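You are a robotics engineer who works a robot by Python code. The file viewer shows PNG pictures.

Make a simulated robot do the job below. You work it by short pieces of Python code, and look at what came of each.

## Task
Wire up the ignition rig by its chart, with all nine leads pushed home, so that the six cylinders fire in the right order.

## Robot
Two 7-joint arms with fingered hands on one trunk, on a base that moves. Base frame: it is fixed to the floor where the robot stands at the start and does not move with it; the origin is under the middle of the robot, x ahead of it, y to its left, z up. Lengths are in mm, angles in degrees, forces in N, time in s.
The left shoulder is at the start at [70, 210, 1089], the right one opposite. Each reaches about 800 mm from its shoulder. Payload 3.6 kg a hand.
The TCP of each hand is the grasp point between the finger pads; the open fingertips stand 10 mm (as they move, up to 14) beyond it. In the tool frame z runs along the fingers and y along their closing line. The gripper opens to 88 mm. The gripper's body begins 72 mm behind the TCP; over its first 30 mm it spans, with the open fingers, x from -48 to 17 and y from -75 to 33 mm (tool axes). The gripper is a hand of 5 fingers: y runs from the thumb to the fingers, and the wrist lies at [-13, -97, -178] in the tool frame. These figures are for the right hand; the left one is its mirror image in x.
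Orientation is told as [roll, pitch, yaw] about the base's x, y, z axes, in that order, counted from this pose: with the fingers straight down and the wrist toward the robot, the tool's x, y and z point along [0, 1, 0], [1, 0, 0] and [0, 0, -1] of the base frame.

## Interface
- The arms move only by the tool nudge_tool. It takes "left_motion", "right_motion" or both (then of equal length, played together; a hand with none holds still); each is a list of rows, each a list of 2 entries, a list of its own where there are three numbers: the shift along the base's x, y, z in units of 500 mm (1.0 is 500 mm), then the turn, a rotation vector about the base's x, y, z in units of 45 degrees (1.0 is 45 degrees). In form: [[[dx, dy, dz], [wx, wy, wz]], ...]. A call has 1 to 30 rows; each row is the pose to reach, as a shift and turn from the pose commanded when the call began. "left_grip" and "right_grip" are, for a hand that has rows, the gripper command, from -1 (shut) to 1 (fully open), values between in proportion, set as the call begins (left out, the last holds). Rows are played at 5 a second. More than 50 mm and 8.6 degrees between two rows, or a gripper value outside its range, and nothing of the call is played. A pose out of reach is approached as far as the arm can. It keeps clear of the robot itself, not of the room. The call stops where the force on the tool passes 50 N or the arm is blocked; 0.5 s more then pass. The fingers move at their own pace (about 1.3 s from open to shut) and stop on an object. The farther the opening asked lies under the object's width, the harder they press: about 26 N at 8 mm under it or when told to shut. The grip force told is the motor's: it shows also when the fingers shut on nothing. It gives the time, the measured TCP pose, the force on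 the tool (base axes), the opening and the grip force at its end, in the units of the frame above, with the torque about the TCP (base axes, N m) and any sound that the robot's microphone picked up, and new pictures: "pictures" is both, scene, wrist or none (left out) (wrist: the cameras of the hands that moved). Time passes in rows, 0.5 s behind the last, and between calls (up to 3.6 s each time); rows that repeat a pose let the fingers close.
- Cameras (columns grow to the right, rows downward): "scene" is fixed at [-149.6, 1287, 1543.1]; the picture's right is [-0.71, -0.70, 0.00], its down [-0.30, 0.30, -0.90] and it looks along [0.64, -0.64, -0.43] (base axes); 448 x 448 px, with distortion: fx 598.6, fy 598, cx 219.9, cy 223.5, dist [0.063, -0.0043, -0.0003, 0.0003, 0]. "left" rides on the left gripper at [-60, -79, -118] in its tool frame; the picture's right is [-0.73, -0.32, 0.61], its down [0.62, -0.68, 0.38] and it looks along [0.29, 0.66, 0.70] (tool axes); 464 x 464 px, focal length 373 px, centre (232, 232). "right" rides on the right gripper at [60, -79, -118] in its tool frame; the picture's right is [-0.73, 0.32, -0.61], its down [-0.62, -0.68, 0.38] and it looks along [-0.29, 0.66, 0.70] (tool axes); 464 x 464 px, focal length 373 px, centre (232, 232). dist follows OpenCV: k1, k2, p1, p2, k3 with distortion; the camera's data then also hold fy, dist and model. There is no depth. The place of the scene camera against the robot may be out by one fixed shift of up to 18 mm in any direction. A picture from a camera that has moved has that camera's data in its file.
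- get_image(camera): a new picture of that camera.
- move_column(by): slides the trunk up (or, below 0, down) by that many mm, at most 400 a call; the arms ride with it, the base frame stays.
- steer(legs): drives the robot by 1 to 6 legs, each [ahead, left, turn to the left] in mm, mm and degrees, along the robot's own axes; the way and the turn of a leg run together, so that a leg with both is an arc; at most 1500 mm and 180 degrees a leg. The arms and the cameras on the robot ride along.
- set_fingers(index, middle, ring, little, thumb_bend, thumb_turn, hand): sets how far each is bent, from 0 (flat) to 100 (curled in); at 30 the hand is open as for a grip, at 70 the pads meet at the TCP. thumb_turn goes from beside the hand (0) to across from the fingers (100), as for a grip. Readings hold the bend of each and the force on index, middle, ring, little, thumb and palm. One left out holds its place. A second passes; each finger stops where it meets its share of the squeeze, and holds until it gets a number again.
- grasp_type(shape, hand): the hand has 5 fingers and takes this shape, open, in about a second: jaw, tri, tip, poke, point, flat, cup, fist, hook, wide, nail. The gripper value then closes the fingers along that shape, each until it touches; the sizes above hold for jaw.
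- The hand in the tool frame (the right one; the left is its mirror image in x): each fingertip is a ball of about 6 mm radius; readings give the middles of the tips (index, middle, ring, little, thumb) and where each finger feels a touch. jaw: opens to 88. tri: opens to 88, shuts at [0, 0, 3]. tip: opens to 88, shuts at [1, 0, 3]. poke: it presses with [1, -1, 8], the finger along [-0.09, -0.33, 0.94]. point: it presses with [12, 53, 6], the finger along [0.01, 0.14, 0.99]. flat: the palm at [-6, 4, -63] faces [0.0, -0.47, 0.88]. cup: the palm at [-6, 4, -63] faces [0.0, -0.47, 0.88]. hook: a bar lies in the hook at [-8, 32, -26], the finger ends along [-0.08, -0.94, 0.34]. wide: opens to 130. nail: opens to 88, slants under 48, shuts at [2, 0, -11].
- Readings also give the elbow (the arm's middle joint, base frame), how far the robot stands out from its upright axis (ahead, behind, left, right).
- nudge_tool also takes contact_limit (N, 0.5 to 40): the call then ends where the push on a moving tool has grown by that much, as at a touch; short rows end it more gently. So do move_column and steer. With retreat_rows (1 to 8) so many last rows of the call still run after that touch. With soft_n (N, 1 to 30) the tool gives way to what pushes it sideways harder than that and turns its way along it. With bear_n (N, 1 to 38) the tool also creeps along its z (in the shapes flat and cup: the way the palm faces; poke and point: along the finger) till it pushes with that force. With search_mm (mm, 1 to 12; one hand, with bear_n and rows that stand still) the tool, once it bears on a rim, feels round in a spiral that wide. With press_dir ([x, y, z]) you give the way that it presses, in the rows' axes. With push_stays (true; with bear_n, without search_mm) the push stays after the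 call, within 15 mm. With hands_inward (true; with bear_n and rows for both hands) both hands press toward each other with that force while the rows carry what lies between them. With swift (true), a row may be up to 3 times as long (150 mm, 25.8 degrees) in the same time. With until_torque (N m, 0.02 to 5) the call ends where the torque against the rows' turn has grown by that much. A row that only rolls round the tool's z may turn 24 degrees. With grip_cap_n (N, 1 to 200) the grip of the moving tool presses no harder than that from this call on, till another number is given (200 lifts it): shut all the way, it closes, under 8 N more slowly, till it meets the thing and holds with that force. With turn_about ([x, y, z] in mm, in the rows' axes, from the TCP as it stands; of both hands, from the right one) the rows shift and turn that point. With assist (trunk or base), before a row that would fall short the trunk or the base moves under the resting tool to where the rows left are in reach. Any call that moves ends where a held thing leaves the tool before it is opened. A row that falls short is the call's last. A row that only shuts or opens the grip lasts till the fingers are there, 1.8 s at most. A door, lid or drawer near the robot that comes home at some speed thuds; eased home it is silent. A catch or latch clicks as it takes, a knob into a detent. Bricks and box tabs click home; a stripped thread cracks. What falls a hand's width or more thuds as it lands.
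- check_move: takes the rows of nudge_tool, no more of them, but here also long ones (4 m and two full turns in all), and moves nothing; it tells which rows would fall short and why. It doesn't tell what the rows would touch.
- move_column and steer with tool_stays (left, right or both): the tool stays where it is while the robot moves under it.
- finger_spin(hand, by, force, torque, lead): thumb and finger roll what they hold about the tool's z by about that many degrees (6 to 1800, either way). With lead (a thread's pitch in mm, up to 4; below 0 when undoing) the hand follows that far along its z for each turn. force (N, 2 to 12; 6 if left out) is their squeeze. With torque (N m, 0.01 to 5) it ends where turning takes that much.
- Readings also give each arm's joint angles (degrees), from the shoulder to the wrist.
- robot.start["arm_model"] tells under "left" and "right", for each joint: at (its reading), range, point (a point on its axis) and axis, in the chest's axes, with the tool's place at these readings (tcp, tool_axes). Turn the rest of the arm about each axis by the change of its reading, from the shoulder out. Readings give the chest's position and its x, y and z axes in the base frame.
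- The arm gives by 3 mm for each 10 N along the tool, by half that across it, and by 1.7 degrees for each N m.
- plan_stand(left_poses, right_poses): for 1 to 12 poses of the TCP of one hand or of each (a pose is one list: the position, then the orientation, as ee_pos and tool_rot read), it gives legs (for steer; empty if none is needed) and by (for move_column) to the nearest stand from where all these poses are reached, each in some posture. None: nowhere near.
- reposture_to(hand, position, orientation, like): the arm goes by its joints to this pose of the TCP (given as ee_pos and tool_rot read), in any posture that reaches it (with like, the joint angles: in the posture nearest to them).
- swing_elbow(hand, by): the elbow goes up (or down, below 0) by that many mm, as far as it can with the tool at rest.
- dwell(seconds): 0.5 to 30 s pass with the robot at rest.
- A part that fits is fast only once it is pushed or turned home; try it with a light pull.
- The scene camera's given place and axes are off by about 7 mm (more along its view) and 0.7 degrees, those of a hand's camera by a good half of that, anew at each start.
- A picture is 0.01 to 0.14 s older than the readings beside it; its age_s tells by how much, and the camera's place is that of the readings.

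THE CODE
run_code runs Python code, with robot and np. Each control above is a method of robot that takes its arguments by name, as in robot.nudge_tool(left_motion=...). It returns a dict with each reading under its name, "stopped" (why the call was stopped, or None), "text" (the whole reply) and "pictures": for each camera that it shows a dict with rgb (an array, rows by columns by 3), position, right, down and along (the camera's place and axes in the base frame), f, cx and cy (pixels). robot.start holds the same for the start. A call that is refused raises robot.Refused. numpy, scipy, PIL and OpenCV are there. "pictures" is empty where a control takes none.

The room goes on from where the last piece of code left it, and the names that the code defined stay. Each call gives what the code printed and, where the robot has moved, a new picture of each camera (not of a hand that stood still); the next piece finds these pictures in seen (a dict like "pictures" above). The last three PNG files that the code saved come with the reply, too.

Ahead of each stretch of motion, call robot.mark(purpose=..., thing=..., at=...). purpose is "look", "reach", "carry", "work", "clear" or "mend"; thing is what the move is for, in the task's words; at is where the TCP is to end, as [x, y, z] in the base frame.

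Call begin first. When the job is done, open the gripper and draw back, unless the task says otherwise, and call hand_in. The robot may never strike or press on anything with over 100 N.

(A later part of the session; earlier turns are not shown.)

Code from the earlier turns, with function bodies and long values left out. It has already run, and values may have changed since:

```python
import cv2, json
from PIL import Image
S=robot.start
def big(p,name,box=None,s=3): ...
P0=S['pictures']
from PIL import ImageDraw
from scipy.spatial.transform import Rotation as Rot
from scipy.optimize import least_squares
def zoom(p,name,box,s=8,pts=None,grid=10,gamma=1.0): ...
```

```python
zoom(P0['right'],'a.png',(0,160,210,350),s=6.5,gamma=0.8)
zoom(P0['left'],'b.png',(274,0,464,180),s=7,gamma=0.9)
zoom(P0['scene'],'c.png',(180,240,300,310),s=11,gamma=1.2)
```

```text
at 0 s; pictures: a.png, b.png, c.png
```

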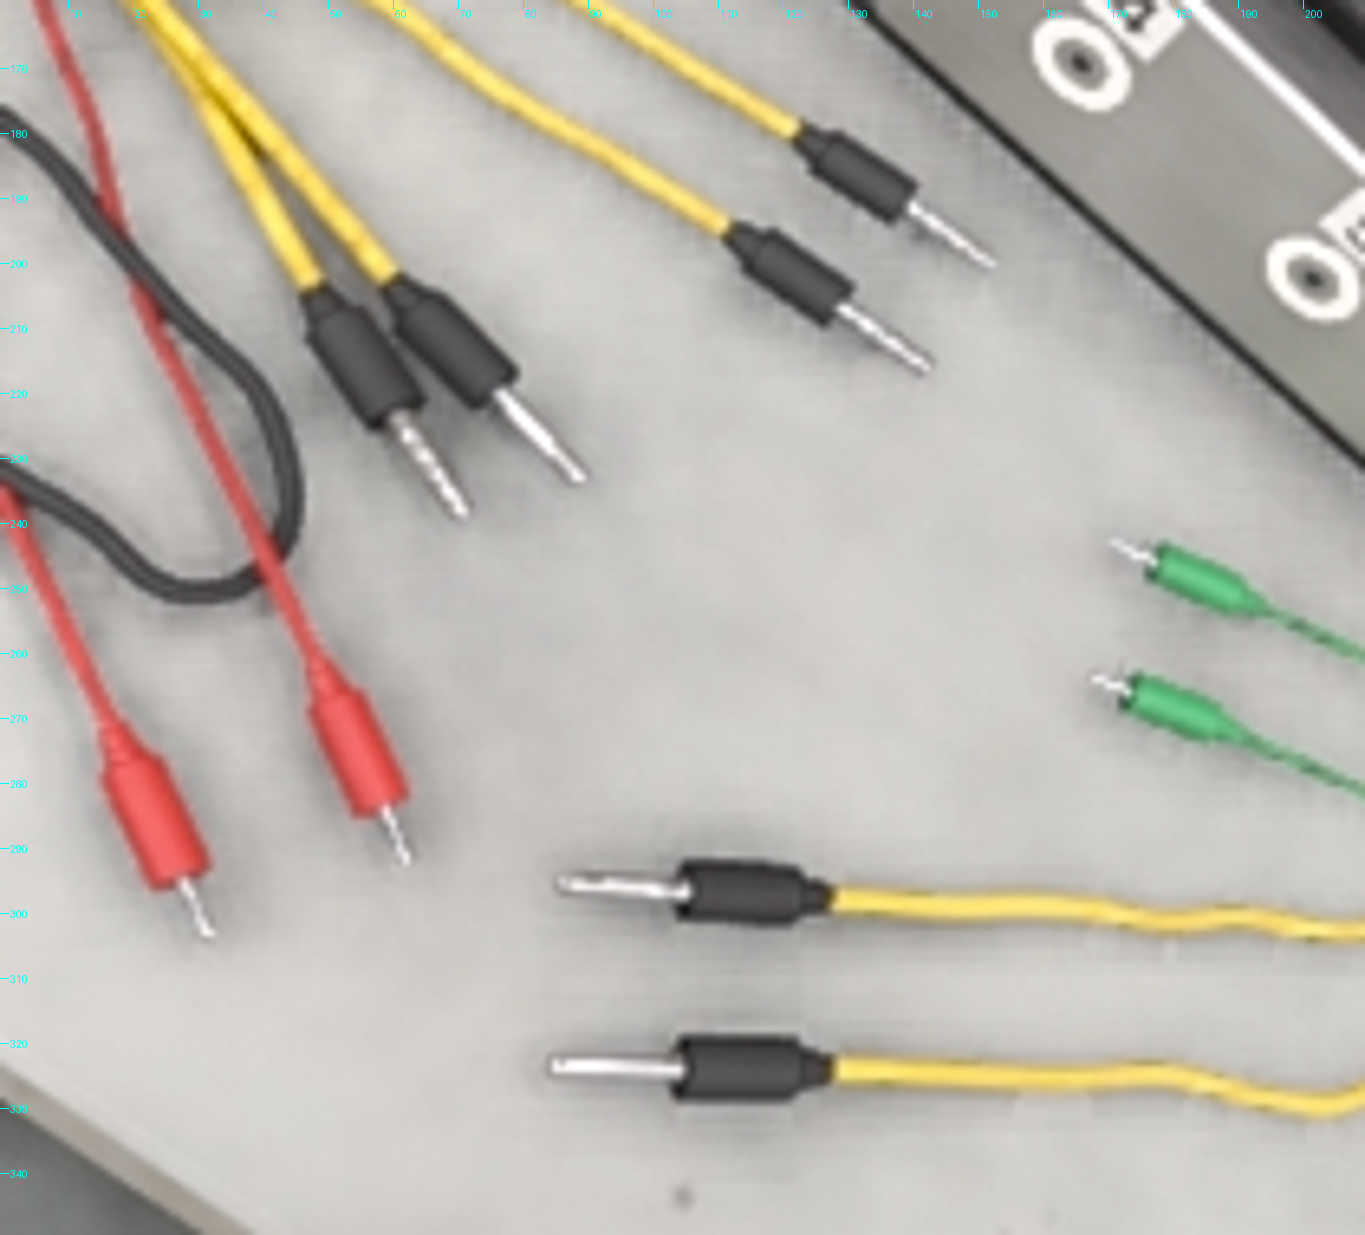

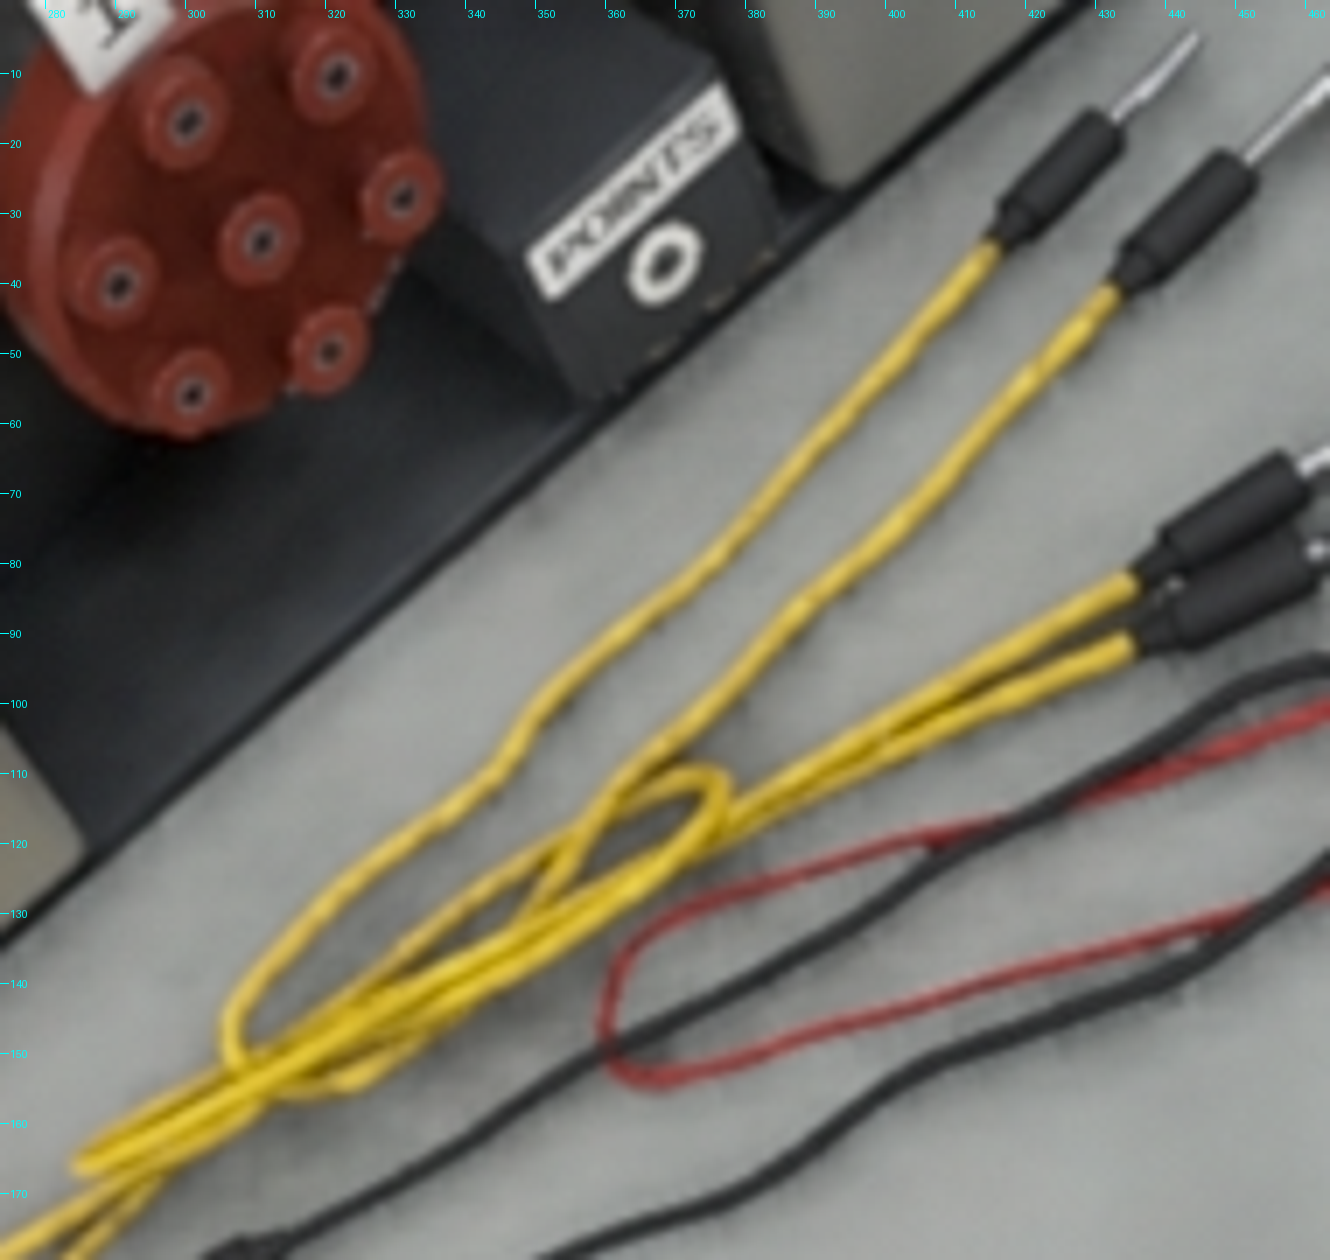

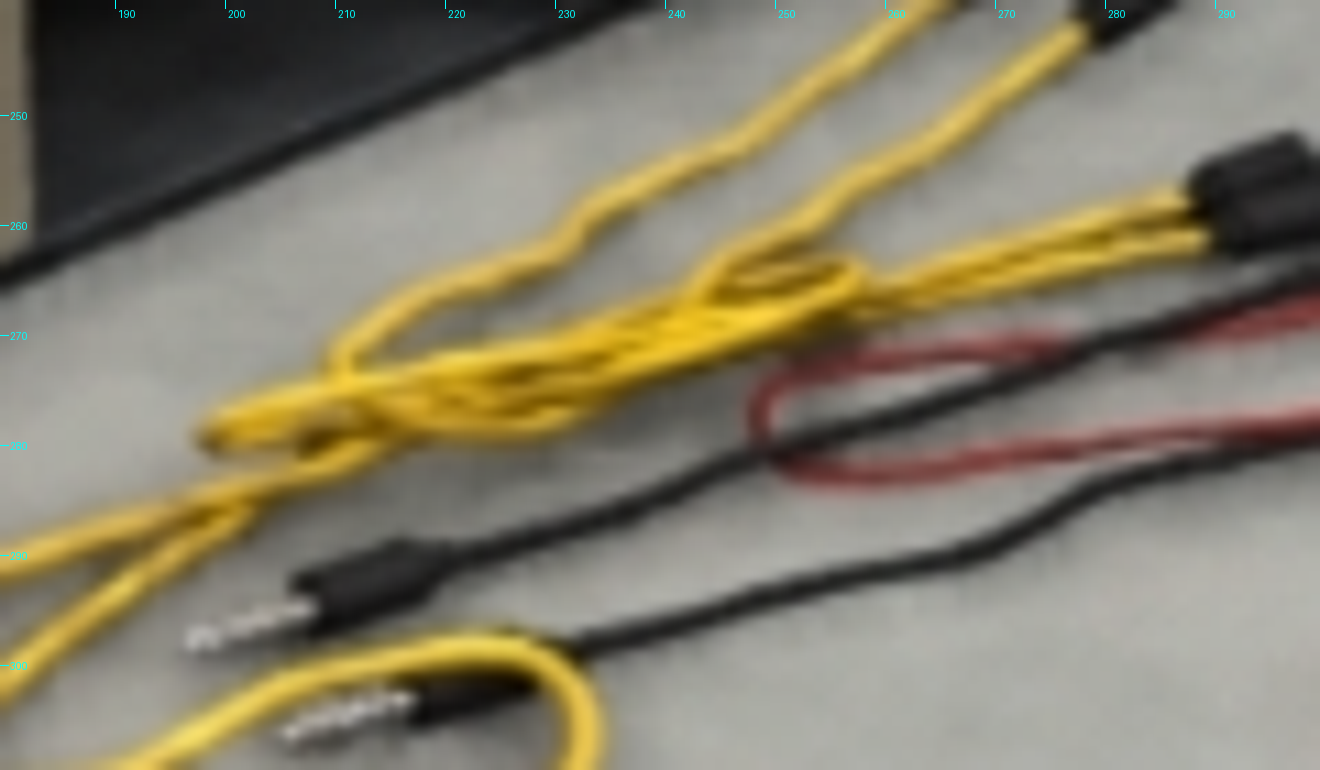

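```python
def camR(p): return np.array([p['right'],p['down'],p['along']],float).T
def ortho(R):
    U,_,Vt=np.linalg.svd(R); return U@Vt
class Cam:
    def __init__(s,p,dp=np.zeros(3),dr=np.zeros(3)):
        R=ortho(camR(p)); s.pos=np.array(p['position'],float)+R@dp
        s.R=R@Rot.from_rotvec(dr).as_matrix()
        s.fx=p['f'];s.fy=p.get('fy',p['f']);s.cx=p['cx']-0.5;s.cy=p['cy']-0.5
        s.dist=np.array(p.get('dist',[0,0,0,0,0]),float); s.rgb=p.get('rgb')
    def proj(s,X):
        X=np.asarray(X,float); q=(X-s.pos)@s.R
        x=q[...,0]/q[...,2];y=q[...,1]/q[...,2]
        k1,k2,p1,p2,k3=s.dist;r2=x*x+y*y;f=1+k1*r2+k2*r2*r2
        xd=x*f+2*p1*x*y+p2*(r2+2*x*x);yd=y*f+p1*(r2+2*y*y)+2*p2*x*y
        return np.stack([s.fx*xd+s.cx,s.fy*yd+s.cy],-1)
    def ray(s,uv):
        xd=(uv[0]-s.cx)/s.fx;yd=(uv[1]-s.cy)/s.fy;x,y=xd,yd
        k1,k2,p1,p2,k3=s.dist
        for _ in range(10):
            r2=x*x+y*y;f=1+k1*r2+k2*r2*r2
            x=(xd-2*p1*x*y-p2*(r2+2*x*x))/f;y=(yd-p1*(r2+2*y*y)-2*p2*x*y)/f
        d=s.R@np.array([x,y,1]);return d/np.linalg.norm(d)
    def onz(s,uv,z):
        d=s.ray(uv);return s.pos+d*(z-s.pos[2])/d[2]
    def onplane(s,uv,p0,n):
        d=s.ray(uv);return s.pos+d*np.dot(np.array(p0)-s.pos,n)/np.dot(d,n)
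def tri(cams,uvs):
    A=np.zeros((3,3));b=np.zeros(3)
    for c,uv in zip(cams,uvs):
        d=c.ray(uv);M=np.eye(3)-np.outer(d,d);A+=M;b+=M@c.pos
    return np.linalg.solve(A,b)
OBS=[]
def add(view,box,s,**k):
    for n,(X,Y) in k.items(): OBS.append((view,n,np.array([box[0]+X/s-0.5,box[1]+Y/s-0.5])))
add('scene',(180,120),9,T1=(350,682),T4=(434,712),T2=(434,830),T5=(353,919),T3=(268,891),T6=(267,773),TC=(351,801),PT=(542,995),S4=(767,837),S5=(954,760),S6=(1130,687),MI=(776,416),PL=(890,379),HT=(829,483),V12=(1152,320))
add('right',(60,10),6,T1=(301,254),T4=(373,404),T2=(317,495),T5=(196,450),T3=(122,310),T6=(170,206),TC=(246,356),PT=(352,762),S4=(637,958),S5=(852,1157),S6=(1053,1343),MI=(897,690),PL=(1039,833),HT=(909,818))
add('left',(250,0),9,T1=(458,158),T4=(649,98),T2=(734,256),T5=(640,452),T3=(463,507),T6=(369,367),TC=(553,310),PT=(1071,338))
add('left',(170,100),7,S3=(592,192),S2=(365,398),B2r=(213,1132),B2f=(122,1180),C1t=(400,758),C1f=(470,718),C1r=(568,660),C2t=(472,917),C2f=(547,842),C2r=(638,752),K1t=(797,662),K1f=(887,615),K2t=(832,782),K2f=(930,738))
add('scene',(70,220),7.5,S1=(261,448),S2=(501,347),S3=(723,256),A1t=(290,1103),A1f=(398,1080),A1r=(533,1045),A2t=(302,1217),A2f=(415,1184),A2r=(552,1135),B1t=(110,818),B1f=(220,815),B1r=(348,803),B2t=(143,955),B2f=(243,922),B2r=(370,878),C1t=(506,645),C1f=(592,618),C1r=(703,582),C2t=(668,720),C2f=(728,682),C2r=(806,636),K1t=(950,588),K1f=(1033,566),K2t=(1018,652),K2f=(1105,630))
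add('scene',(230,180),8,D1r=(292,466),D1t=(385,405),D2r=(388,500),D2t=(487,437),E1t=(615,570),E1r=(466,622),E2t=(655,605),E2r=(480,652),R2t=(968,717),G1f=(634,373),G2f=(745,396),F1t=(921,603),F1r=(924,512),F2t=(1052,616),F2r=(1049,522))
add('right',(0,160),6.5,D1r=(798,132),D1f=(905,203),D1t=(995,266),D2r=(728,232),D2f=(838,308),D2t=(931,371),E1r=(390,278),E1f=(497,392),E1t=(585,481),E2r=(312,287),E2f=(398,415),E2t=(466,517),R1f=(383,808),R1t=(408,864),R1r=(318,655),R2f=(182,878),R2t=(211,937),R2r=(108,718),G1t=(1110,541),G1f=(1152,560),G1r=(1268,608),G2t=(1092,678),G2f=(1127,690),G2r=(1245,738),F1t=(556,884),F1f=(685,891),F1r=(833,898),F2t=(548,1066),F2f=(682,1069),F2r=(833,1071))
add('left',(274,0),7,D1r=(993,247),D1f=(1112,122),D1t=(1198,35),D2r=(1114,290),D2f=(1243,163),E1r=(1133,580),E2r=(1133,643))
VIEWS={k:(k,P0[k]) for k in P0}
def bundle(OBS,VIEWS,verbose=True,extra=None):
    from collections import Counter
    cnt=Counter(n for v,n,u in OBS); names=[n for n in cnt if cnt[n]>=2]
    ob=[o for o in OBS if o[1] in names]
    c0={v:Cam(VIEWS[v][1]) for v in VIEWS}
    X0=[tri([c0[v] for v,n,u in ob if n==m],[u for v,n,u in ob if n==m]) for m in names]
    ks=['scene','left','right']; idx={n:i for i,n in enumerate(names)}
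    sig=np.array([8,8,12,.01,.01,.01]+[2.5,2.5,3.5,.005,.005,.005]*2)
    def f(x):
        cs={v:Cam(VIEWS[v][1],x[6*ks.index(VIEWS[v][0]):][:3],x[6*ks.index(VIEWS[v][0]):][3:6]) for v in VIEWS}
        X=x[18:].reshape(-1,3)
        r=[(cs[v].proj(X[idx[n]])-u)/(0.25 if n[-1] not in 'tfr' else 0.6) for v,n,u in ob]
        e=extra({n:X[idx[n]] for n in names}) if extra else []
        return np.concatenate(r+[x[:18]/sig,np.array(e)])
    r=least_squares(f,np.concatenate([np.zeros(18),np.ravel(X0)]),loss='soft_l1',x_scale='jac')
    x=r.x;CAL={k:(x[6*i:6*i+3],x[6*i+3:6*i+6]) for i,k in enumerate(ks)}
    X={n:x[18:].reshape(-1,3)[idx[n]] for n in names}
    if verbose:
        print({k:(v[0].round(1),np.degrees(v[1]).round(2)) for k,v in CAL.items()}, 'rms',np.sqrt(np.mean(r.fun**2)))
        for n in names: print(n,X[n].round(1),cnt[n])
    return CAL,X
CAL,X=bundle(OBS,VIEWS)
```

```text
{'scene': (array([-15.5,   0.8,  -1.3]), array([ 0.06, -0.21,  0.38])), 'left': (array([-0.7, -2.9,  1.8]), array([ 0.03, -0.28, -0.14])), 'right': (array([-1.1,  3. , -3.3]), array([-0.14, -0.18, -0.36]))} rms 0.31500888886097933
T1 [880.5 277.2 940.8] 3
T4 [878.6 244.  922.2] 3
T2 [878.8 244.4 884. ] 3
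T5 [880.  277.2 865.1] 3
T3 [881.9 310.1 884. ] 3
T6 [881.7 310.1 922. ] 3
TC [880.2 277.2 903.1] 3
PT [877.6 196.8 813.1] 3
S4 [873.2  96.9 835. ] 2
S5 [870.4   6.1 834.1] 2
S6 [867.5 -84.8 833.3] 2
MI [873.7  97.3 976.9] 2
PL [872.5  44.4 976. ] 2
HT [873.8  71.  948. ] 2
S3 [887.4 457.9 836. ] 2
S2 [890.8 548.1 836.1] 2
B2r [745.5 712.1 789.1] 2
B2f [755.3 748.1 788.5] 2
C1t [816.6 608.7 785.3] 2
C1f [807.5 582.3 787. ] 2
C1r [796.6 546.9 788.8] 2
C2t [740.9 607.2 792.5] 2
C2f [747.6 578.4 788.9] 2
C2r [752.7 543.1 786.8] 2
K1t [741.5 492.7 785.4] 2
K1f [732.5 465.8 785.8] 2
K2t [701.2 502.4 785. ] 2
K2f [691.4 475.1 784.9] 2
D1r [827.9 142.5 785.7] 3
D1t [839.4  76.5 782.3] 3
D2r [786.8 138.9 786. ] 3
D2t [794.8  73.4 783.6] 2
E1t [700.5 125.4 785.7] 2
E1r [711.9 191.  786.7] 3
E2t [672.2 141.  788.8] 2
E2r [697.8 201.9 785.9] 3
R2t [562.6 123.7 782.8] 2
G1f [793.4  -9.8 781.1] 2
G2f [753.6 -23.2 780.4] 2
F1t [613.7  72.7 784.5] 2
F1r [650.5  16.2 784.3] 2
F2t [578.5  50.1 784.3] 2
F2r [614.8  -6.5 784.5] 2
D1f [828.5 107.5 790.4] 2
D2f [785.9 104.2 791. ] 2
at 0 s; pictures: none, as the robot has not moved
```

```python
def cam(p,k): return Cam(p,*CAL[k])
def topview(c,name=None,z=783,xr=(460,920),yr=(-260,900),s=1.2,grid=50):
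    ys=np.arange(yr[1],yr[0],-1/s);xs=np.arange(xr[1],xr[0],-1/s)
    G=np.stack(np.broadcast_arrays(xs[:,None],ys[None,:],z),-1)
    uv=c.proj(G).astype(np.float32)
    uv[((G-c.pos)@c.R)[...,2]<10]=-10
    im=Image.fromarray(cv2.remap(np.asarray(c.rgb).astype(np.uint8),uv[...,0],uv[...,1],cv2.INTER_CUBIC))
    d=ImageDraw.Draw(im)
    for x in range(int(np.ceil(xr[0]/grid)*grid),int(xr[1]),grid):
        d.text((2,(xr[1]-x)*s-5),str(x),fill=(255,0,255))
        for y in range(int(np.ceil(yr[0]/grid)*grid),int(yr[1]),grid):
            Xp,Yp=(yr[1]-y)*s,(xr[1]-x)*s
            d.line([(Xp-2,Yp),(Xp+2,Yp)],fill=(0,0,255));d.line([(Xp,Yp-2),(Xp,Yp+2)],fill=(0,0,255))
    for y in range(int(np.ceil(yr[0]/grid)*grid),int(yr[1]),grid): d.text(((yr[1]-y)*s-8,2),str(y),fill=(255,0,255))
    if name: im.save(name)
    return im
cs,cl,cr=[cam(P0[k],k) for k in('scene','left','right')]
ims=[topview(c) for c in (cs,cl,cr)]
W=Image.new('RGB',(ims[0].width,ims[0].height*3))
for i,m in enumerate(ims): W.paste(m,(0,i*m.height))
W.save('a.png')
u=lambda X,Y:np.array([X/3-.5,Y/3-.5])
print('chart corners',tri([cs,cl],[u(566,648),u(809,193)]),tri([cs,cl],[u(146,555),u(178,432)]))
print('table',[cs.onz(u(*q),779).round() for q in [(345,1285),(1337,685),(0,925)]])
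yaw=np.radians(-1.8);NF=np.array([np.cos(yaw),np.sin(yaw),0])
print('S1',cs.onplane([o[2] for o in OBS if o[1]=='S1'][0],X['S2'],NF),'V12',cs.onplane([o[2] for o in OBS if o[1]=='V12'][0],X['PL'],NF))
# shelf front top edge
def edgeplane(c,a,b): return np.cross(c.ray(a),c.ray(b)),c.pos
n1,p1=edgeplane(cs,u(0,555),u(1025,280)); n2,p2=edgeplane(cr,u(680,0),u(1060,440))
for y in (0,300,600): print(np.linalg.solve([n1,n2,[0,1,0]],[n1@p1,n2@p2,y]))
for n in 'ABCDEFGKR':
  for i in '12':
    for e in 'tfr':
      o=[(v,uu) for v,m,uu in OBS if m==n+i+e]
      if o: print(n+i+e,[(v[0],cam(P0[v],v).onz(uu,786)[:2].round(1).tolist()) for v,uu in o],end=' ')
    print()
```

```text
chart corners [908.8504181  359.86688579 901.47649586] [ 920.45807707  730.68408458 1088.65230056]
table [array([550., 868., 779.]), array([ 506., -275.,  779.]), array([1045.,  826.,  779.])]
S1 [893.69061302 638.73004881 836.37622405] V12 [868.42923169 -86.04227989 963.67680019]
[ 935.6568101    0.        1099.2598374]
[ 975.86187553  300.         1088.23536984]
[1016.06694096  600.         1077.21090229]
A1t [('s', [684.7, 783.3])] A1f [('s', [671.9, 758.1])] A1r [('s', [657.7, 724.4])] 
A2t [('s', [645.9, 807.5])] A2f [('s', [635.4, 780.2])] A2r [('s', [625.2, 744.0])] 
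B1t [('s', [826.7, 743.9])] B1f [('s', [805.0, 721.2])] B1r [('s', [783.3, 692.3])] 
B2t [('s', [765.7, 773.9])] B2f [('l', [757.6, 749.7]), ('s', [758.2, 746.3])] B2r [('l', [748.3, 714.0]), ('s', [749.3, 709.7])] 
C1t [('l', [815.8, 608.4]), ('s', [815.8, 609.2])] C1f [('l', [808.7, 582.7]), ('s', [808.6, 581.4])] C1r [('l', [799.7, 547.7]), ('s', [799.6, 544.3])] 
C2t [('l', [746.6, 609.7]), ('s', [749.0, 601.1])] C2f [('l', [749.9, 579.3]), ('s', [751.5, 575.5])] C2r [('l', [753.5, 543.3]), ('s', [753.4, 542.4])] 
D1t [('s', [835.8, 81.7]), ('r', [836.2, 76.8]), ('l', [835.2, 78.9])] D1f [('r', [832.8, 107.6]), ('l', [832.5, 105.0])] D1r [('s', [828.0, 142.0]), ('r', [828.0, 142.3]), ('l', [827.2, 142.9])] 
D2t [('s', [793.1, 76.8]), ('r', [792.7, 73.6])] D2f [('r', [789.6, 103.9]), ('l', [790.9, 101.3])] D2r [('s', [787.0, 139.0]), ('r', [786.3, 138.8]), ('l', [787.2, 138.9])] 
E1t [('s', [699.2, 126.2]), ('r', [700.5, 125.5])] E1f [('r', [705.6, 155.0])] E1r [('s', [712.2, 189.3]), ('r', [712.8, 191.0]), ('l', [712.1, 191.0])] 
E2t [('s', [674.7, 136.9]), ('r', [673.8, 141.1])] E2f [('r', [684.6, 168.1])] E2r [('s', [696.1, 202.1]), ('r', [698.2, 202.0]), ('l', [697.6, 202.0])] 
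F1t [('s', [612.7, 75.0]), ('r', [613.0, 72.8])] F1f [('r', [629.3, 47.5])] F1r [('s', [649.2, 19.0]), ('r', [649.6, 16.5])] 
F2t [('s', [576.9, 53.0]), ('r', [577.9, 50.4])] F2f [('r', [594.1, 24.7])] F2r [('s', [614.5, -4.0]), ('r', [613.9, -6.2])] 
G1t [('r', [785.8, 4.9])] G1f [('s', [787.5, -1.5]), ('r', [789.8, -8.6])] G1r [('r', [802.6, -46.3])] 
G2t [('r', [746.0, -11.3])] G2f [('s', [747.1, -13.5]), ('r', [749.9, -21.6])] G2r [('r', [761.7, -59.0])] 
K1t [('l', [740.6, 492.5]), ('s', [741.4, 493.1])] K1f [('l', [732.5, 465.8]), ('s', [731.9, 466.2])] 
K2t [('l', [700.2, 502.2]), ('s', [700.2, 503.5])] K2f [('l', [690.7, 475.0]), ('s', [689.8, 476.4])] 
R1t [('r', [597.7, 101.5])] R1f [('r', [604.9, 113.4])] R1r [('r', [625.1, 145.4])] 
R2t [('s', [559.1, 128.7]), ('r', [561.7, 123.8])] R2f [('r', [568.5, 136.1])] R2r [('r', [587.6, 168.7])]
at 0 s; pictures: a.png
```

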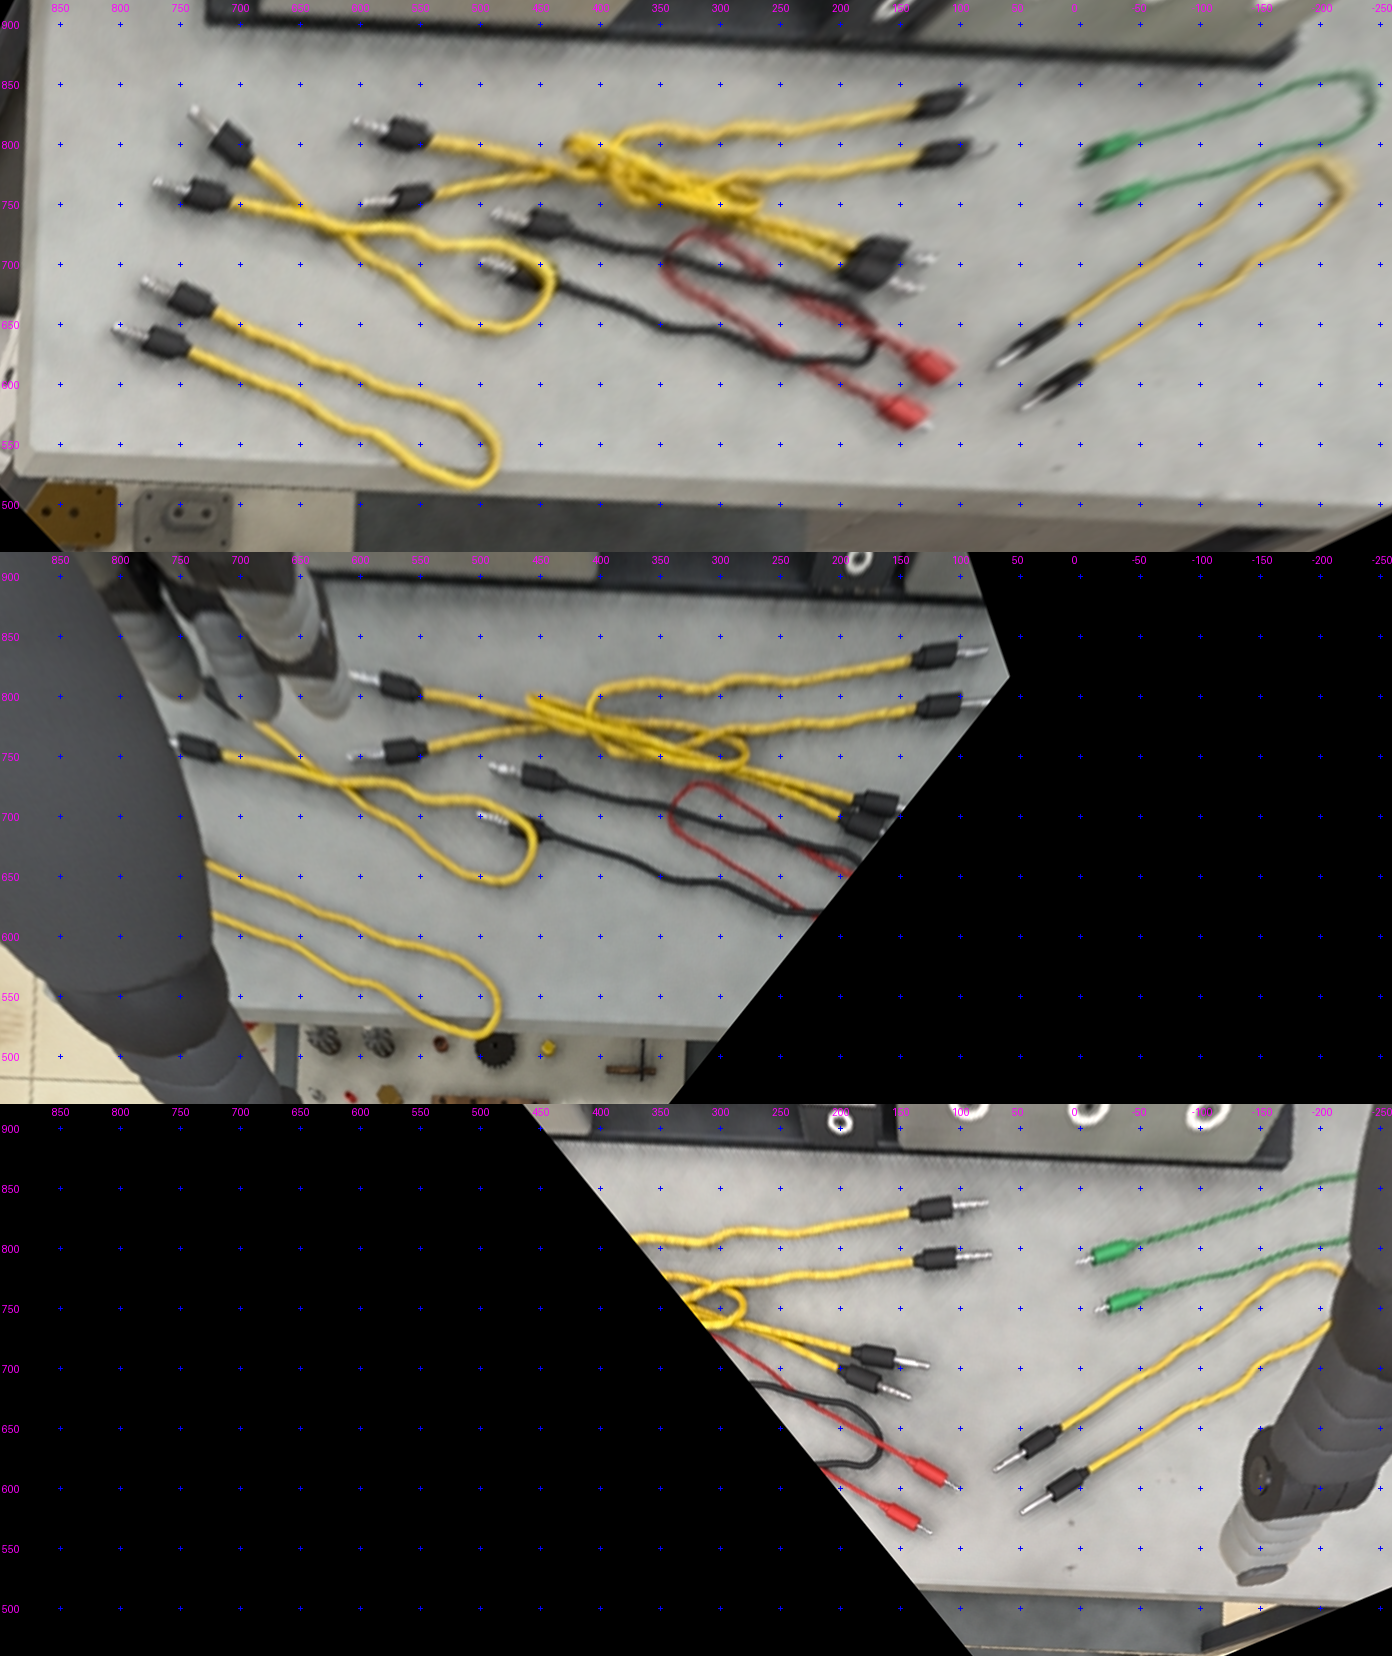

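```python
R0=np.array([[0,1,0],[1,0,0],[0,0,-1]],float).T
def rpy2R(r): return Rot.from_euler('xyz',r,degrees=True).as_matrix()@R0
def R2rpy(R): return Rot.from_matrix(R@R0.T).as_euler('xyz',degrees=True)
AM=S['arm_model']
def fk(h,q,full=False):
    m=AM[h];R=np.eye(3);t=np.zeros(3);pts=[];axs=[]
    for i in range(7):
        p=np.array(m['point'][i]);a=np.array(m['axis'][i]);a=a/np.linalg.norm(a)
        pts.append(R@p+t);axs.append(R@a)
        Ri=Rot.from_rotvec(a*np.radians(q[i]-m['at'][i])).as_matrix()
        t=t+R@(p-Ri@p);R=R@Ri
    P=R@np.array(m['tcp'])+t;RR=R@ortho(np.array(m['tool_axes']).T)
    return (P,RR,np.array(pts),np.array(axs)) if full else (P,RR)
robot.mark(purpose='reach',thing='plugs of the leads (pinch shape)',at=[468,76,1229])
r=robot.grasp_type(shape='tip',hand='right')
r=robot.grasp_type(shape='tip',hand='left')
print(r['text'])
big(robot.get_image(camera='scene')['pictures']['scene'],'a.png',box=(300,0,448,220),s=5)
```

```text
time_s: 1.8
left_ee_pos: [334.9, 459.0, 1189.1]
left_tool_rot: [-0.1, 0.1, -0.1]
left_wrist_force: [-0.6, -0.3, -0.2]
left_wrist_torque: [-0.04, -0.01, 0.01]
left_gripper_width: 87.0
left_gripper_force: 0.0
left_shape: tip
left_bend: [30.0, 90.0, 92.0, 93.0, 33.0, 97.0]
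left_finger forces: [0.1, 0.1, 0.1, 0.0, 0.0, 0.1]
left_fingertips: [[-0.8, 48.6, 2.3], [7.8, -3.2, -34.8], [20.8, -7.0, -41.4], [30.6, -7.1, -47.0], [0.2, -50.3, 1.6]]
left_joint angles: [43.6, 120.6, -10.4, 103.6, 119.2, -80.9, 6.6]
left_elbow: [-16.5, 477.3, 1222.5]
right_ee_pos: [467.7, 75.9, 1229.3]
right_tool_rot: [0.0, 0.1, -0.1]
right_wrist_force: [0.6, 0.0, 0.2]
right_wrist_torque: [-0.02, 0.0, 0.01]
right_gripper_width: 87.9
right_gripper_force: 0.0
right_shape: tip
right_bend: [31.0, 93.0, 95.0, 96.0, 30.0, 97.0]
right_finger forces: [0.0, 0.0, 0.0, 0.0, 0.0, 0.0]
right_fingertips: [[0.3, 49.1, 1.8], [-8.0, -3.1, -38.6], [-20.8, -6.9, -45.8], [-30.9, -7.5, -52.1], [-0.7, -50.9, 1.7]]
right_joint angles: [149.2, 1.8, -108.2, 73.3, -63.4, 80.9, -114.2]
right_elbow: [235.4, -187.0, 1349.6]
trunk travel left (down, up): [-625.0, 315.0]
robot x, y, heading: [-2.0, 0.0, 0.3]
stands out: [525.0, 267.0, 552.0, 270.0]
chest position: [1.4, 2.9, 1089.7]
chest axes: [[1.0, 0.0, -0.0014], [0.0, 1.0, -0.0018], [0.0014, 0.0018, 1.0]]
at 2 s; pictures: scene, a.png
```

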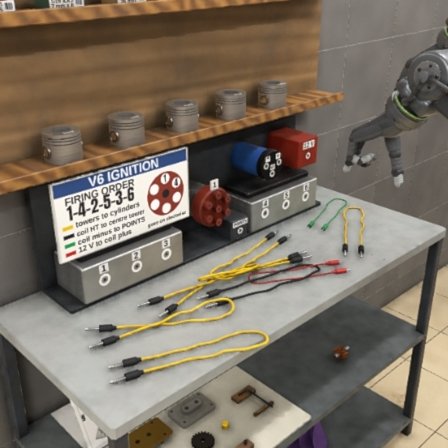

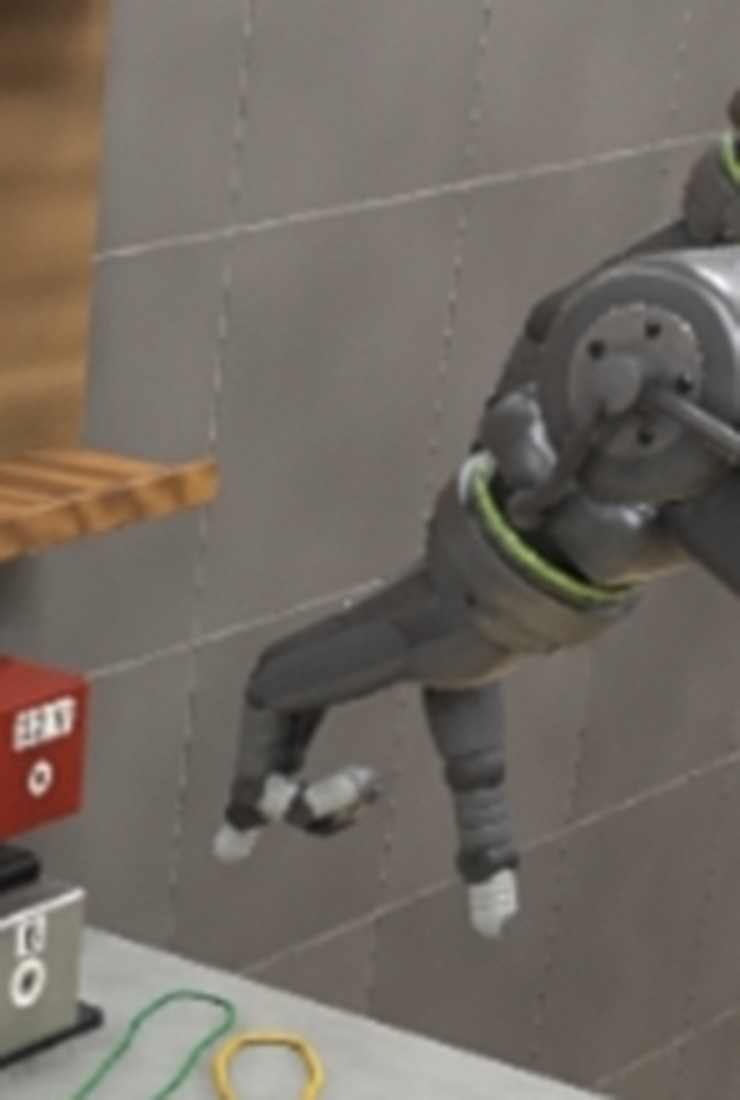

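```python
def toolR(h,psi,th=40,roll=0,pitch=0):
    # pin heading psi, hand leaning back by th, rolled outward about the pin by roll
    a=np.array([np.cos(np.radians(psi)),np.sin(np.radians(psi)),0.]);up=np.array([0,0,1.])
    s,c=np.sin(np.radians(th)),np.cos(np.radians(th))
    z=a*s-up*c; x=a*c+up*s
    if h=='left': x=-x
    R=np.array([x,np.cross(z,x),z]).T
    R=Rot.from_rotvec(a*np.radians(roll)*(1 if h=='right' else -1)).as_matrix()@R
    return R
def ik(h,P,R,q0,it=60,wq=0.0):
    lim=np.array(AM[h]['range']);q=np.array(q0,float)
    for k in range(it):
        p,Rr,pts,axs=fk(h,q,True)
        e=np.concatenate([(P-p)/200,Rot.from_matrix(R@Rr.T).as_rotvec()])
        if np.linalg.norm(e)<2e-3 and k>(15 if wq else 0): break
        J=np.vstack([np.cross(axs,p-pts).T/200,axs.T])
        mid=lim.mean(1);half=(lim[:,1]-lim[:,0])/2;g=-((q-mid)/half)**5*wq
        act=np.ones(7)
        for _ in range(3):
            Ja=J*act;Ji=Ja.T@np.linalg.inv(Ja@Ja.T+1e-3*np.eye(6))
            dq=Ji@e+(np.eye(7)-Ji@Ja)@(g*act)
            bad=((q<=lim[:,0]+1e-6)&(dq<0))|((q>=lim[:,1]-1e-6)&(dq>0))
            if not bad.any(): break
            act[bad]=0
        dq*=min(1,0.4/(np.abs(dq).max()+1e-9))
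        q=np.clip(q+np.degrees(dq),lim[:,0],lim[:,1])
    return q,np.linalg.norm(e)
def margin(h,q):
    lim=np.array(AM[h]['range']);return np.minimum(q-lim[:,0],lim[:,1]-q).min()
QN={'right':[40,40,-20,80,-60,50,-100],'left':[40,40,-20,80,120,-50,60]}
import time
t=time.time()
for name,P,R in [('ins roll0',[860,0,835],toolR('right',-2,40,0)),('ins roll25',[860,0,835],toolR('right',-2,40,25)),('ins roll45',[860,0,835],toolR('right',-2,40,45)),('pick80 x800',[800,0,787],toolR('right',80)),('pick70 x650',[650,0,787],toolR('right',70)),('pick120 x620',[620,0,787],toolR('right',122))]:
  for cz in (1090,1190):
    out=[]
    for dy in (-500,-400,-300,-200,-100,0,100,200):
        q,e=ik('right',np.array(P)+[0,dy,0]-[210,0,cz],R,QN['right'],wq=0.3)
        out.append('%4d:%s'%(dy,'%3d'%margin('right',q) if e<0.01 else '  x'))
        if dy==-300: qq=q
    print(name,cz,' '.join(out),qq.round())
print(time.time()-t)
```

```text
ins roll0 1090 -500: 14 -400:  6 -300:  4 -200:  3 -100:  0    0:  0  100:  x  200:  x [  99.   33. -129.   86. -132.   76.   -5.]
ins roll0 1190 -500: 10 -400: 12 -300:  7 -200:  4 -100:  2    0:  0  100:  x  200:  x [  80.   31. -119.   74. -144.   74.   -4.]
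ins roll25 1090 -500: 24 -400: 17 -300: 11 -200: 10 -100: 10    0:  8  100:  2  200:  x [  81.   49.  -95.   88. -132.   70.  -16.]
ins roll25 1190 -500: 35 -400: 25 -300: 18 -200: 13 -100: 12    0: 10  100:  x  200:  x [  66.   44.  -89.   78. -142.   62.  -15.]
ins roll45 1090 -500: 25 -400: 24 -300: 21 -200: 17 -100: 15    0: 15  100: 15  200:  x [  69.   54.  -77.   86. -120.   60.  -24.]
ins roll45 1190 -500: 35 -400: 35 -300: 30 -200: 24 -100: 21    0: 20  100: 12  200:  x [  56.   48.  -72.   76. -128.   50.  -26.]
pick80 x800 1090 -500:  x -400:  x -300: 21 -200: 42 -100: 23    0: 11  100:  6  200: 10 [  35.   58.  -43.   85.  -96.   35. -151.]
pick80 x800 1190 -500:  x -400:  x -300:  0 -200: 42 -100: 20    0:  4  100:  x  200:  3 [  28.   46.  -38.   69.  -90.   31. -171.]
pick70 x650 1090 -500:  x -400: 20 -300: 22 -200: 11 -100:  x    0:  x  100:  2  200:  9 [ -27.   70.    3.  122. -135.   28. -106.]
pick70 x650 1190 -500:  x -400:  1 -300: 30 -200: 10 -100:  0    0:  x  100:  x  200:  2 [ -18.   56.  -12.  107. -134.   22. -123.]
pick120 x620 1090 -500:  x -400:  x -300:  x -200:  x -100:  8    0: 29  100: 36  200: 30 [ -14.   44.   17.  101.  -96.   81. -172.]
pick120 x620 1190 -500:  x -400:  x -300:  x -200:  x -100:  x    0: 18  100: 37  200: 29 [ -32.   53.   16.   96. -102.   61. -172.]
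3.232478380203247
at 2 s; pictures: none, as the robot has not moved
```

```python
print('floor things',cl.onz((60,440),0).round(),cl.onz((78,437),0).round(),cl.onz((343,405),0).round(),cr.onz((80,448),0).round())
def slerp(Ra,Rb,t): return Rot.from_rotvec(Rot.from_matrix(Rb@Ra.T).as_rotvec()*t).as_matrix()@Ra
def pathmargin(h,poses,chest,q0=None,n=4):
    q=np.array(q0 if q0 is not None else QN[h],float);out=[]
    for i,(P,R) in enumerate(poses):
        for t in (np.linspace(0,1,n+1)[1:] if i else [1]):
            Pp,Rp=(poses[i-1] if i else poses[0])
            q,e=ik(h,np.array(Pp)*(1-t)+np.array(P)*t-chest,slerp(Rp,R,t),q,wq=0.3,it=60 if i==0 else 25)
        out.append((margin(h,q) if e<0.015 else -1,q.round()))
    return out
# mirror check
P,R=fk('right',[40,40,-20,80,-100,50,-100]);M=np.diag([1,-1,1]);q,e=ik('left',M@P+[0,-4,0],M@R@np.diag([-1,1,1]),[40,40,-20,80,100,-50,100]);print(q.round(),e)
QN={'right':[30,50,-40,85,-110,40,-100],'left':[30,50,-40,85,110,-40,100]}
poses=[([789,118,787],toolR('left',-85)),([860,277,865],toolR('left',-2,40,25)),([831,120,789],toolR('left',-82,40,20)),([855,6,834],toolR('left',-2,40,30)),([708,169,787],toolR('left',-101))]
for bx in (200,):
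 for cz in (1130,1180):
  for by in (-200,-150,-100,-50,0):
    o=pathmargin('left',poses,np.array([bx,by,cz]));print(bx,cz,by,[int(m) for m,q in o],o[0][1],o[3][1])
```

```text
floor things [1138. 2427.    0.] [1084. 2266.    0.] [564. 854.   0.] [ 529. -280.    0.]
[ 42.  43. -25.  80.  84. -46.  81.] 2.648135656666075e-05
200 1130 -200 [38, 17, 21, 0, 24] [ 29.  50. -31.  72.  93. -42.   6.] [ 49.  32. -51.  84.  26. -81. 149.]
200 1130 -150 [44, 12, 25, 0, 34] [ 31.  50. -39.  79.  85. -37.  18.] [ 56.  29. -63.  83.  29. -81. 158.]
200 1130 -100 [47, 8, 29, 0, 43] [ 34.  49. -46.  84.  75. -33.  32.] [ 63.  24. -73.  80.  32. -81. 166.]
200 1130 -50 [48, 3, 32, 0, 50] [ 37.  46. -52.  88.  63. -32.  47.] [ 67.  17. -79.  75.  34. -81. 171.]
200 1130 0 [47, 2, 34, 0, 46] [ 40.  41. -56.  89.  51. -34.  59.] [ 68.   8. -81.  68.  34. -81. 172.]
200 1180 -200 [39, 21, 20, 2, 21] [ 28.  44. -29.  63.  94. -42.  -5.] [ 35.  19. -29.  79.   8. -78. 134.]
200 1180 -150 [45, 15, 25, 0, 28] [ 28.  44. -36.  71.  88. -35.   7.] [ 34.   9. -25.  77.  -1. -80. 133.]
200 1180 -100 [50, 9, 29, 0, 39] [ 31.  43. -44.  76.  79. -30.  22.] [ 42.  12. -43.  74.   7. -81. 147.]
200 1180 -50 [53, 4, 31, 2, 41] [ 34.  41. -51.  80.  66. -28.  38.] [ 34. -11. -17.  69. -21. -79. 130.]
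200 1180 0 [52, 0, 32, 2, 48] [ 36.  37. -56.  81.  53. -28.  52.] [ 38. -14. -23.  61. -22. -78. 138.]
at 2 s; pictures: none, as the robot has not moved
```

```python
robot.mark(purpose='reach',thing='yellow lead for cylinder 5',at=[535,309,1259])
r=robot.steer(legs=[[200,-150,0]])
print(r['stopped'],r['robot x, y, heading'])
r=robot.move_column(by=70)
print(r['text'])
LAST=r
def snap(k): return robot.get_image(camera=k)['pictures'][k]
P1={k:snap(k) for k in ('left','right','scene')}
big(P1['left'],'a.png',s=3);big(P1['right'],'b.png',s=3)
```

```text
None [208.0, -152.5, 0.2]
time_s: 5.8
left_ee_pos: [538.8, 309.5, 1258.0]
left_tool_rot: [-0.1, 0.1, 0.0]
left_wrist_force: [0.0, 0.0, 0.1]
left_wrist_torque: [-0.01, 0.0, 0.0]
left_gripper_width: 87.5
left_gripper_force: 0.0
left_shape: tip
left_bend: [30.0, 92.0, 95.0, 96.0, 30.0, 97.0]
left_finger forces: [0.1, 0.0, 0.0, 0.0, 0.0, 0.1]
left_fingertips: [[0.2, 49.7, 1.8], [7.8, -2.8, -39.3], [20.9, -4.8, -46.3], [31.5, -6.7, -51.6], [0.2, -50.3, 1.6]]
left_joint angles: [43.5, 120.6, -10.3, 103.5, 119.2, -80.9, 6.5]
left_elbow: [187.5, 330.7, 1289.4]
right_ee_pos: [671.4, -72.9, 1298.4]
right_tool_rot: [0.0, 0.1, 0.0]
right_wrist_force: [1.0, 0.3, -0.7]
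right_wrist_torque: [-0.03, -0.01, 0.02]
right_gripper_width: 87.9
right_gripper_force: 0.1
right_shape: tip
right_bend: [31.0, 93.0, 95.0, 96.0, 30.0, 97.0]
right_finger forces: [0.0, 0.0, 0.0, 0.0, 0.1, 0.0]
right_fingertips: [[0.3, 49.1, 1.8], [-8.0, -3.1, -38.6], [-20.8, -6.9, -45.8], [-30.9, -7.5, -52.1], [-0.7, -50.9, 1.7]]
right_joint angles: [149.2, 1.8, -108.2, 73.4, -63.4, 80.9, -114.2]
right_elbow: [438.3, -342.2, 1418.4]
trunk travel left (down, up): [-695.0, 245.0]
robot x, y, heading: [208.0, -152.5, 0.2]
stands out: [524.0, 267.0, 552.0, 270.0]
chest position: [206.1, -148.3, 1159.0]
chest axes: [[1.0, 0.0016, -0.0016], [-0.0016, 1.0, -0.0019], [0.0016, 0.0019, 1.0]]
at 6 s; pictures: scene, right, left, a.png, b.png
```

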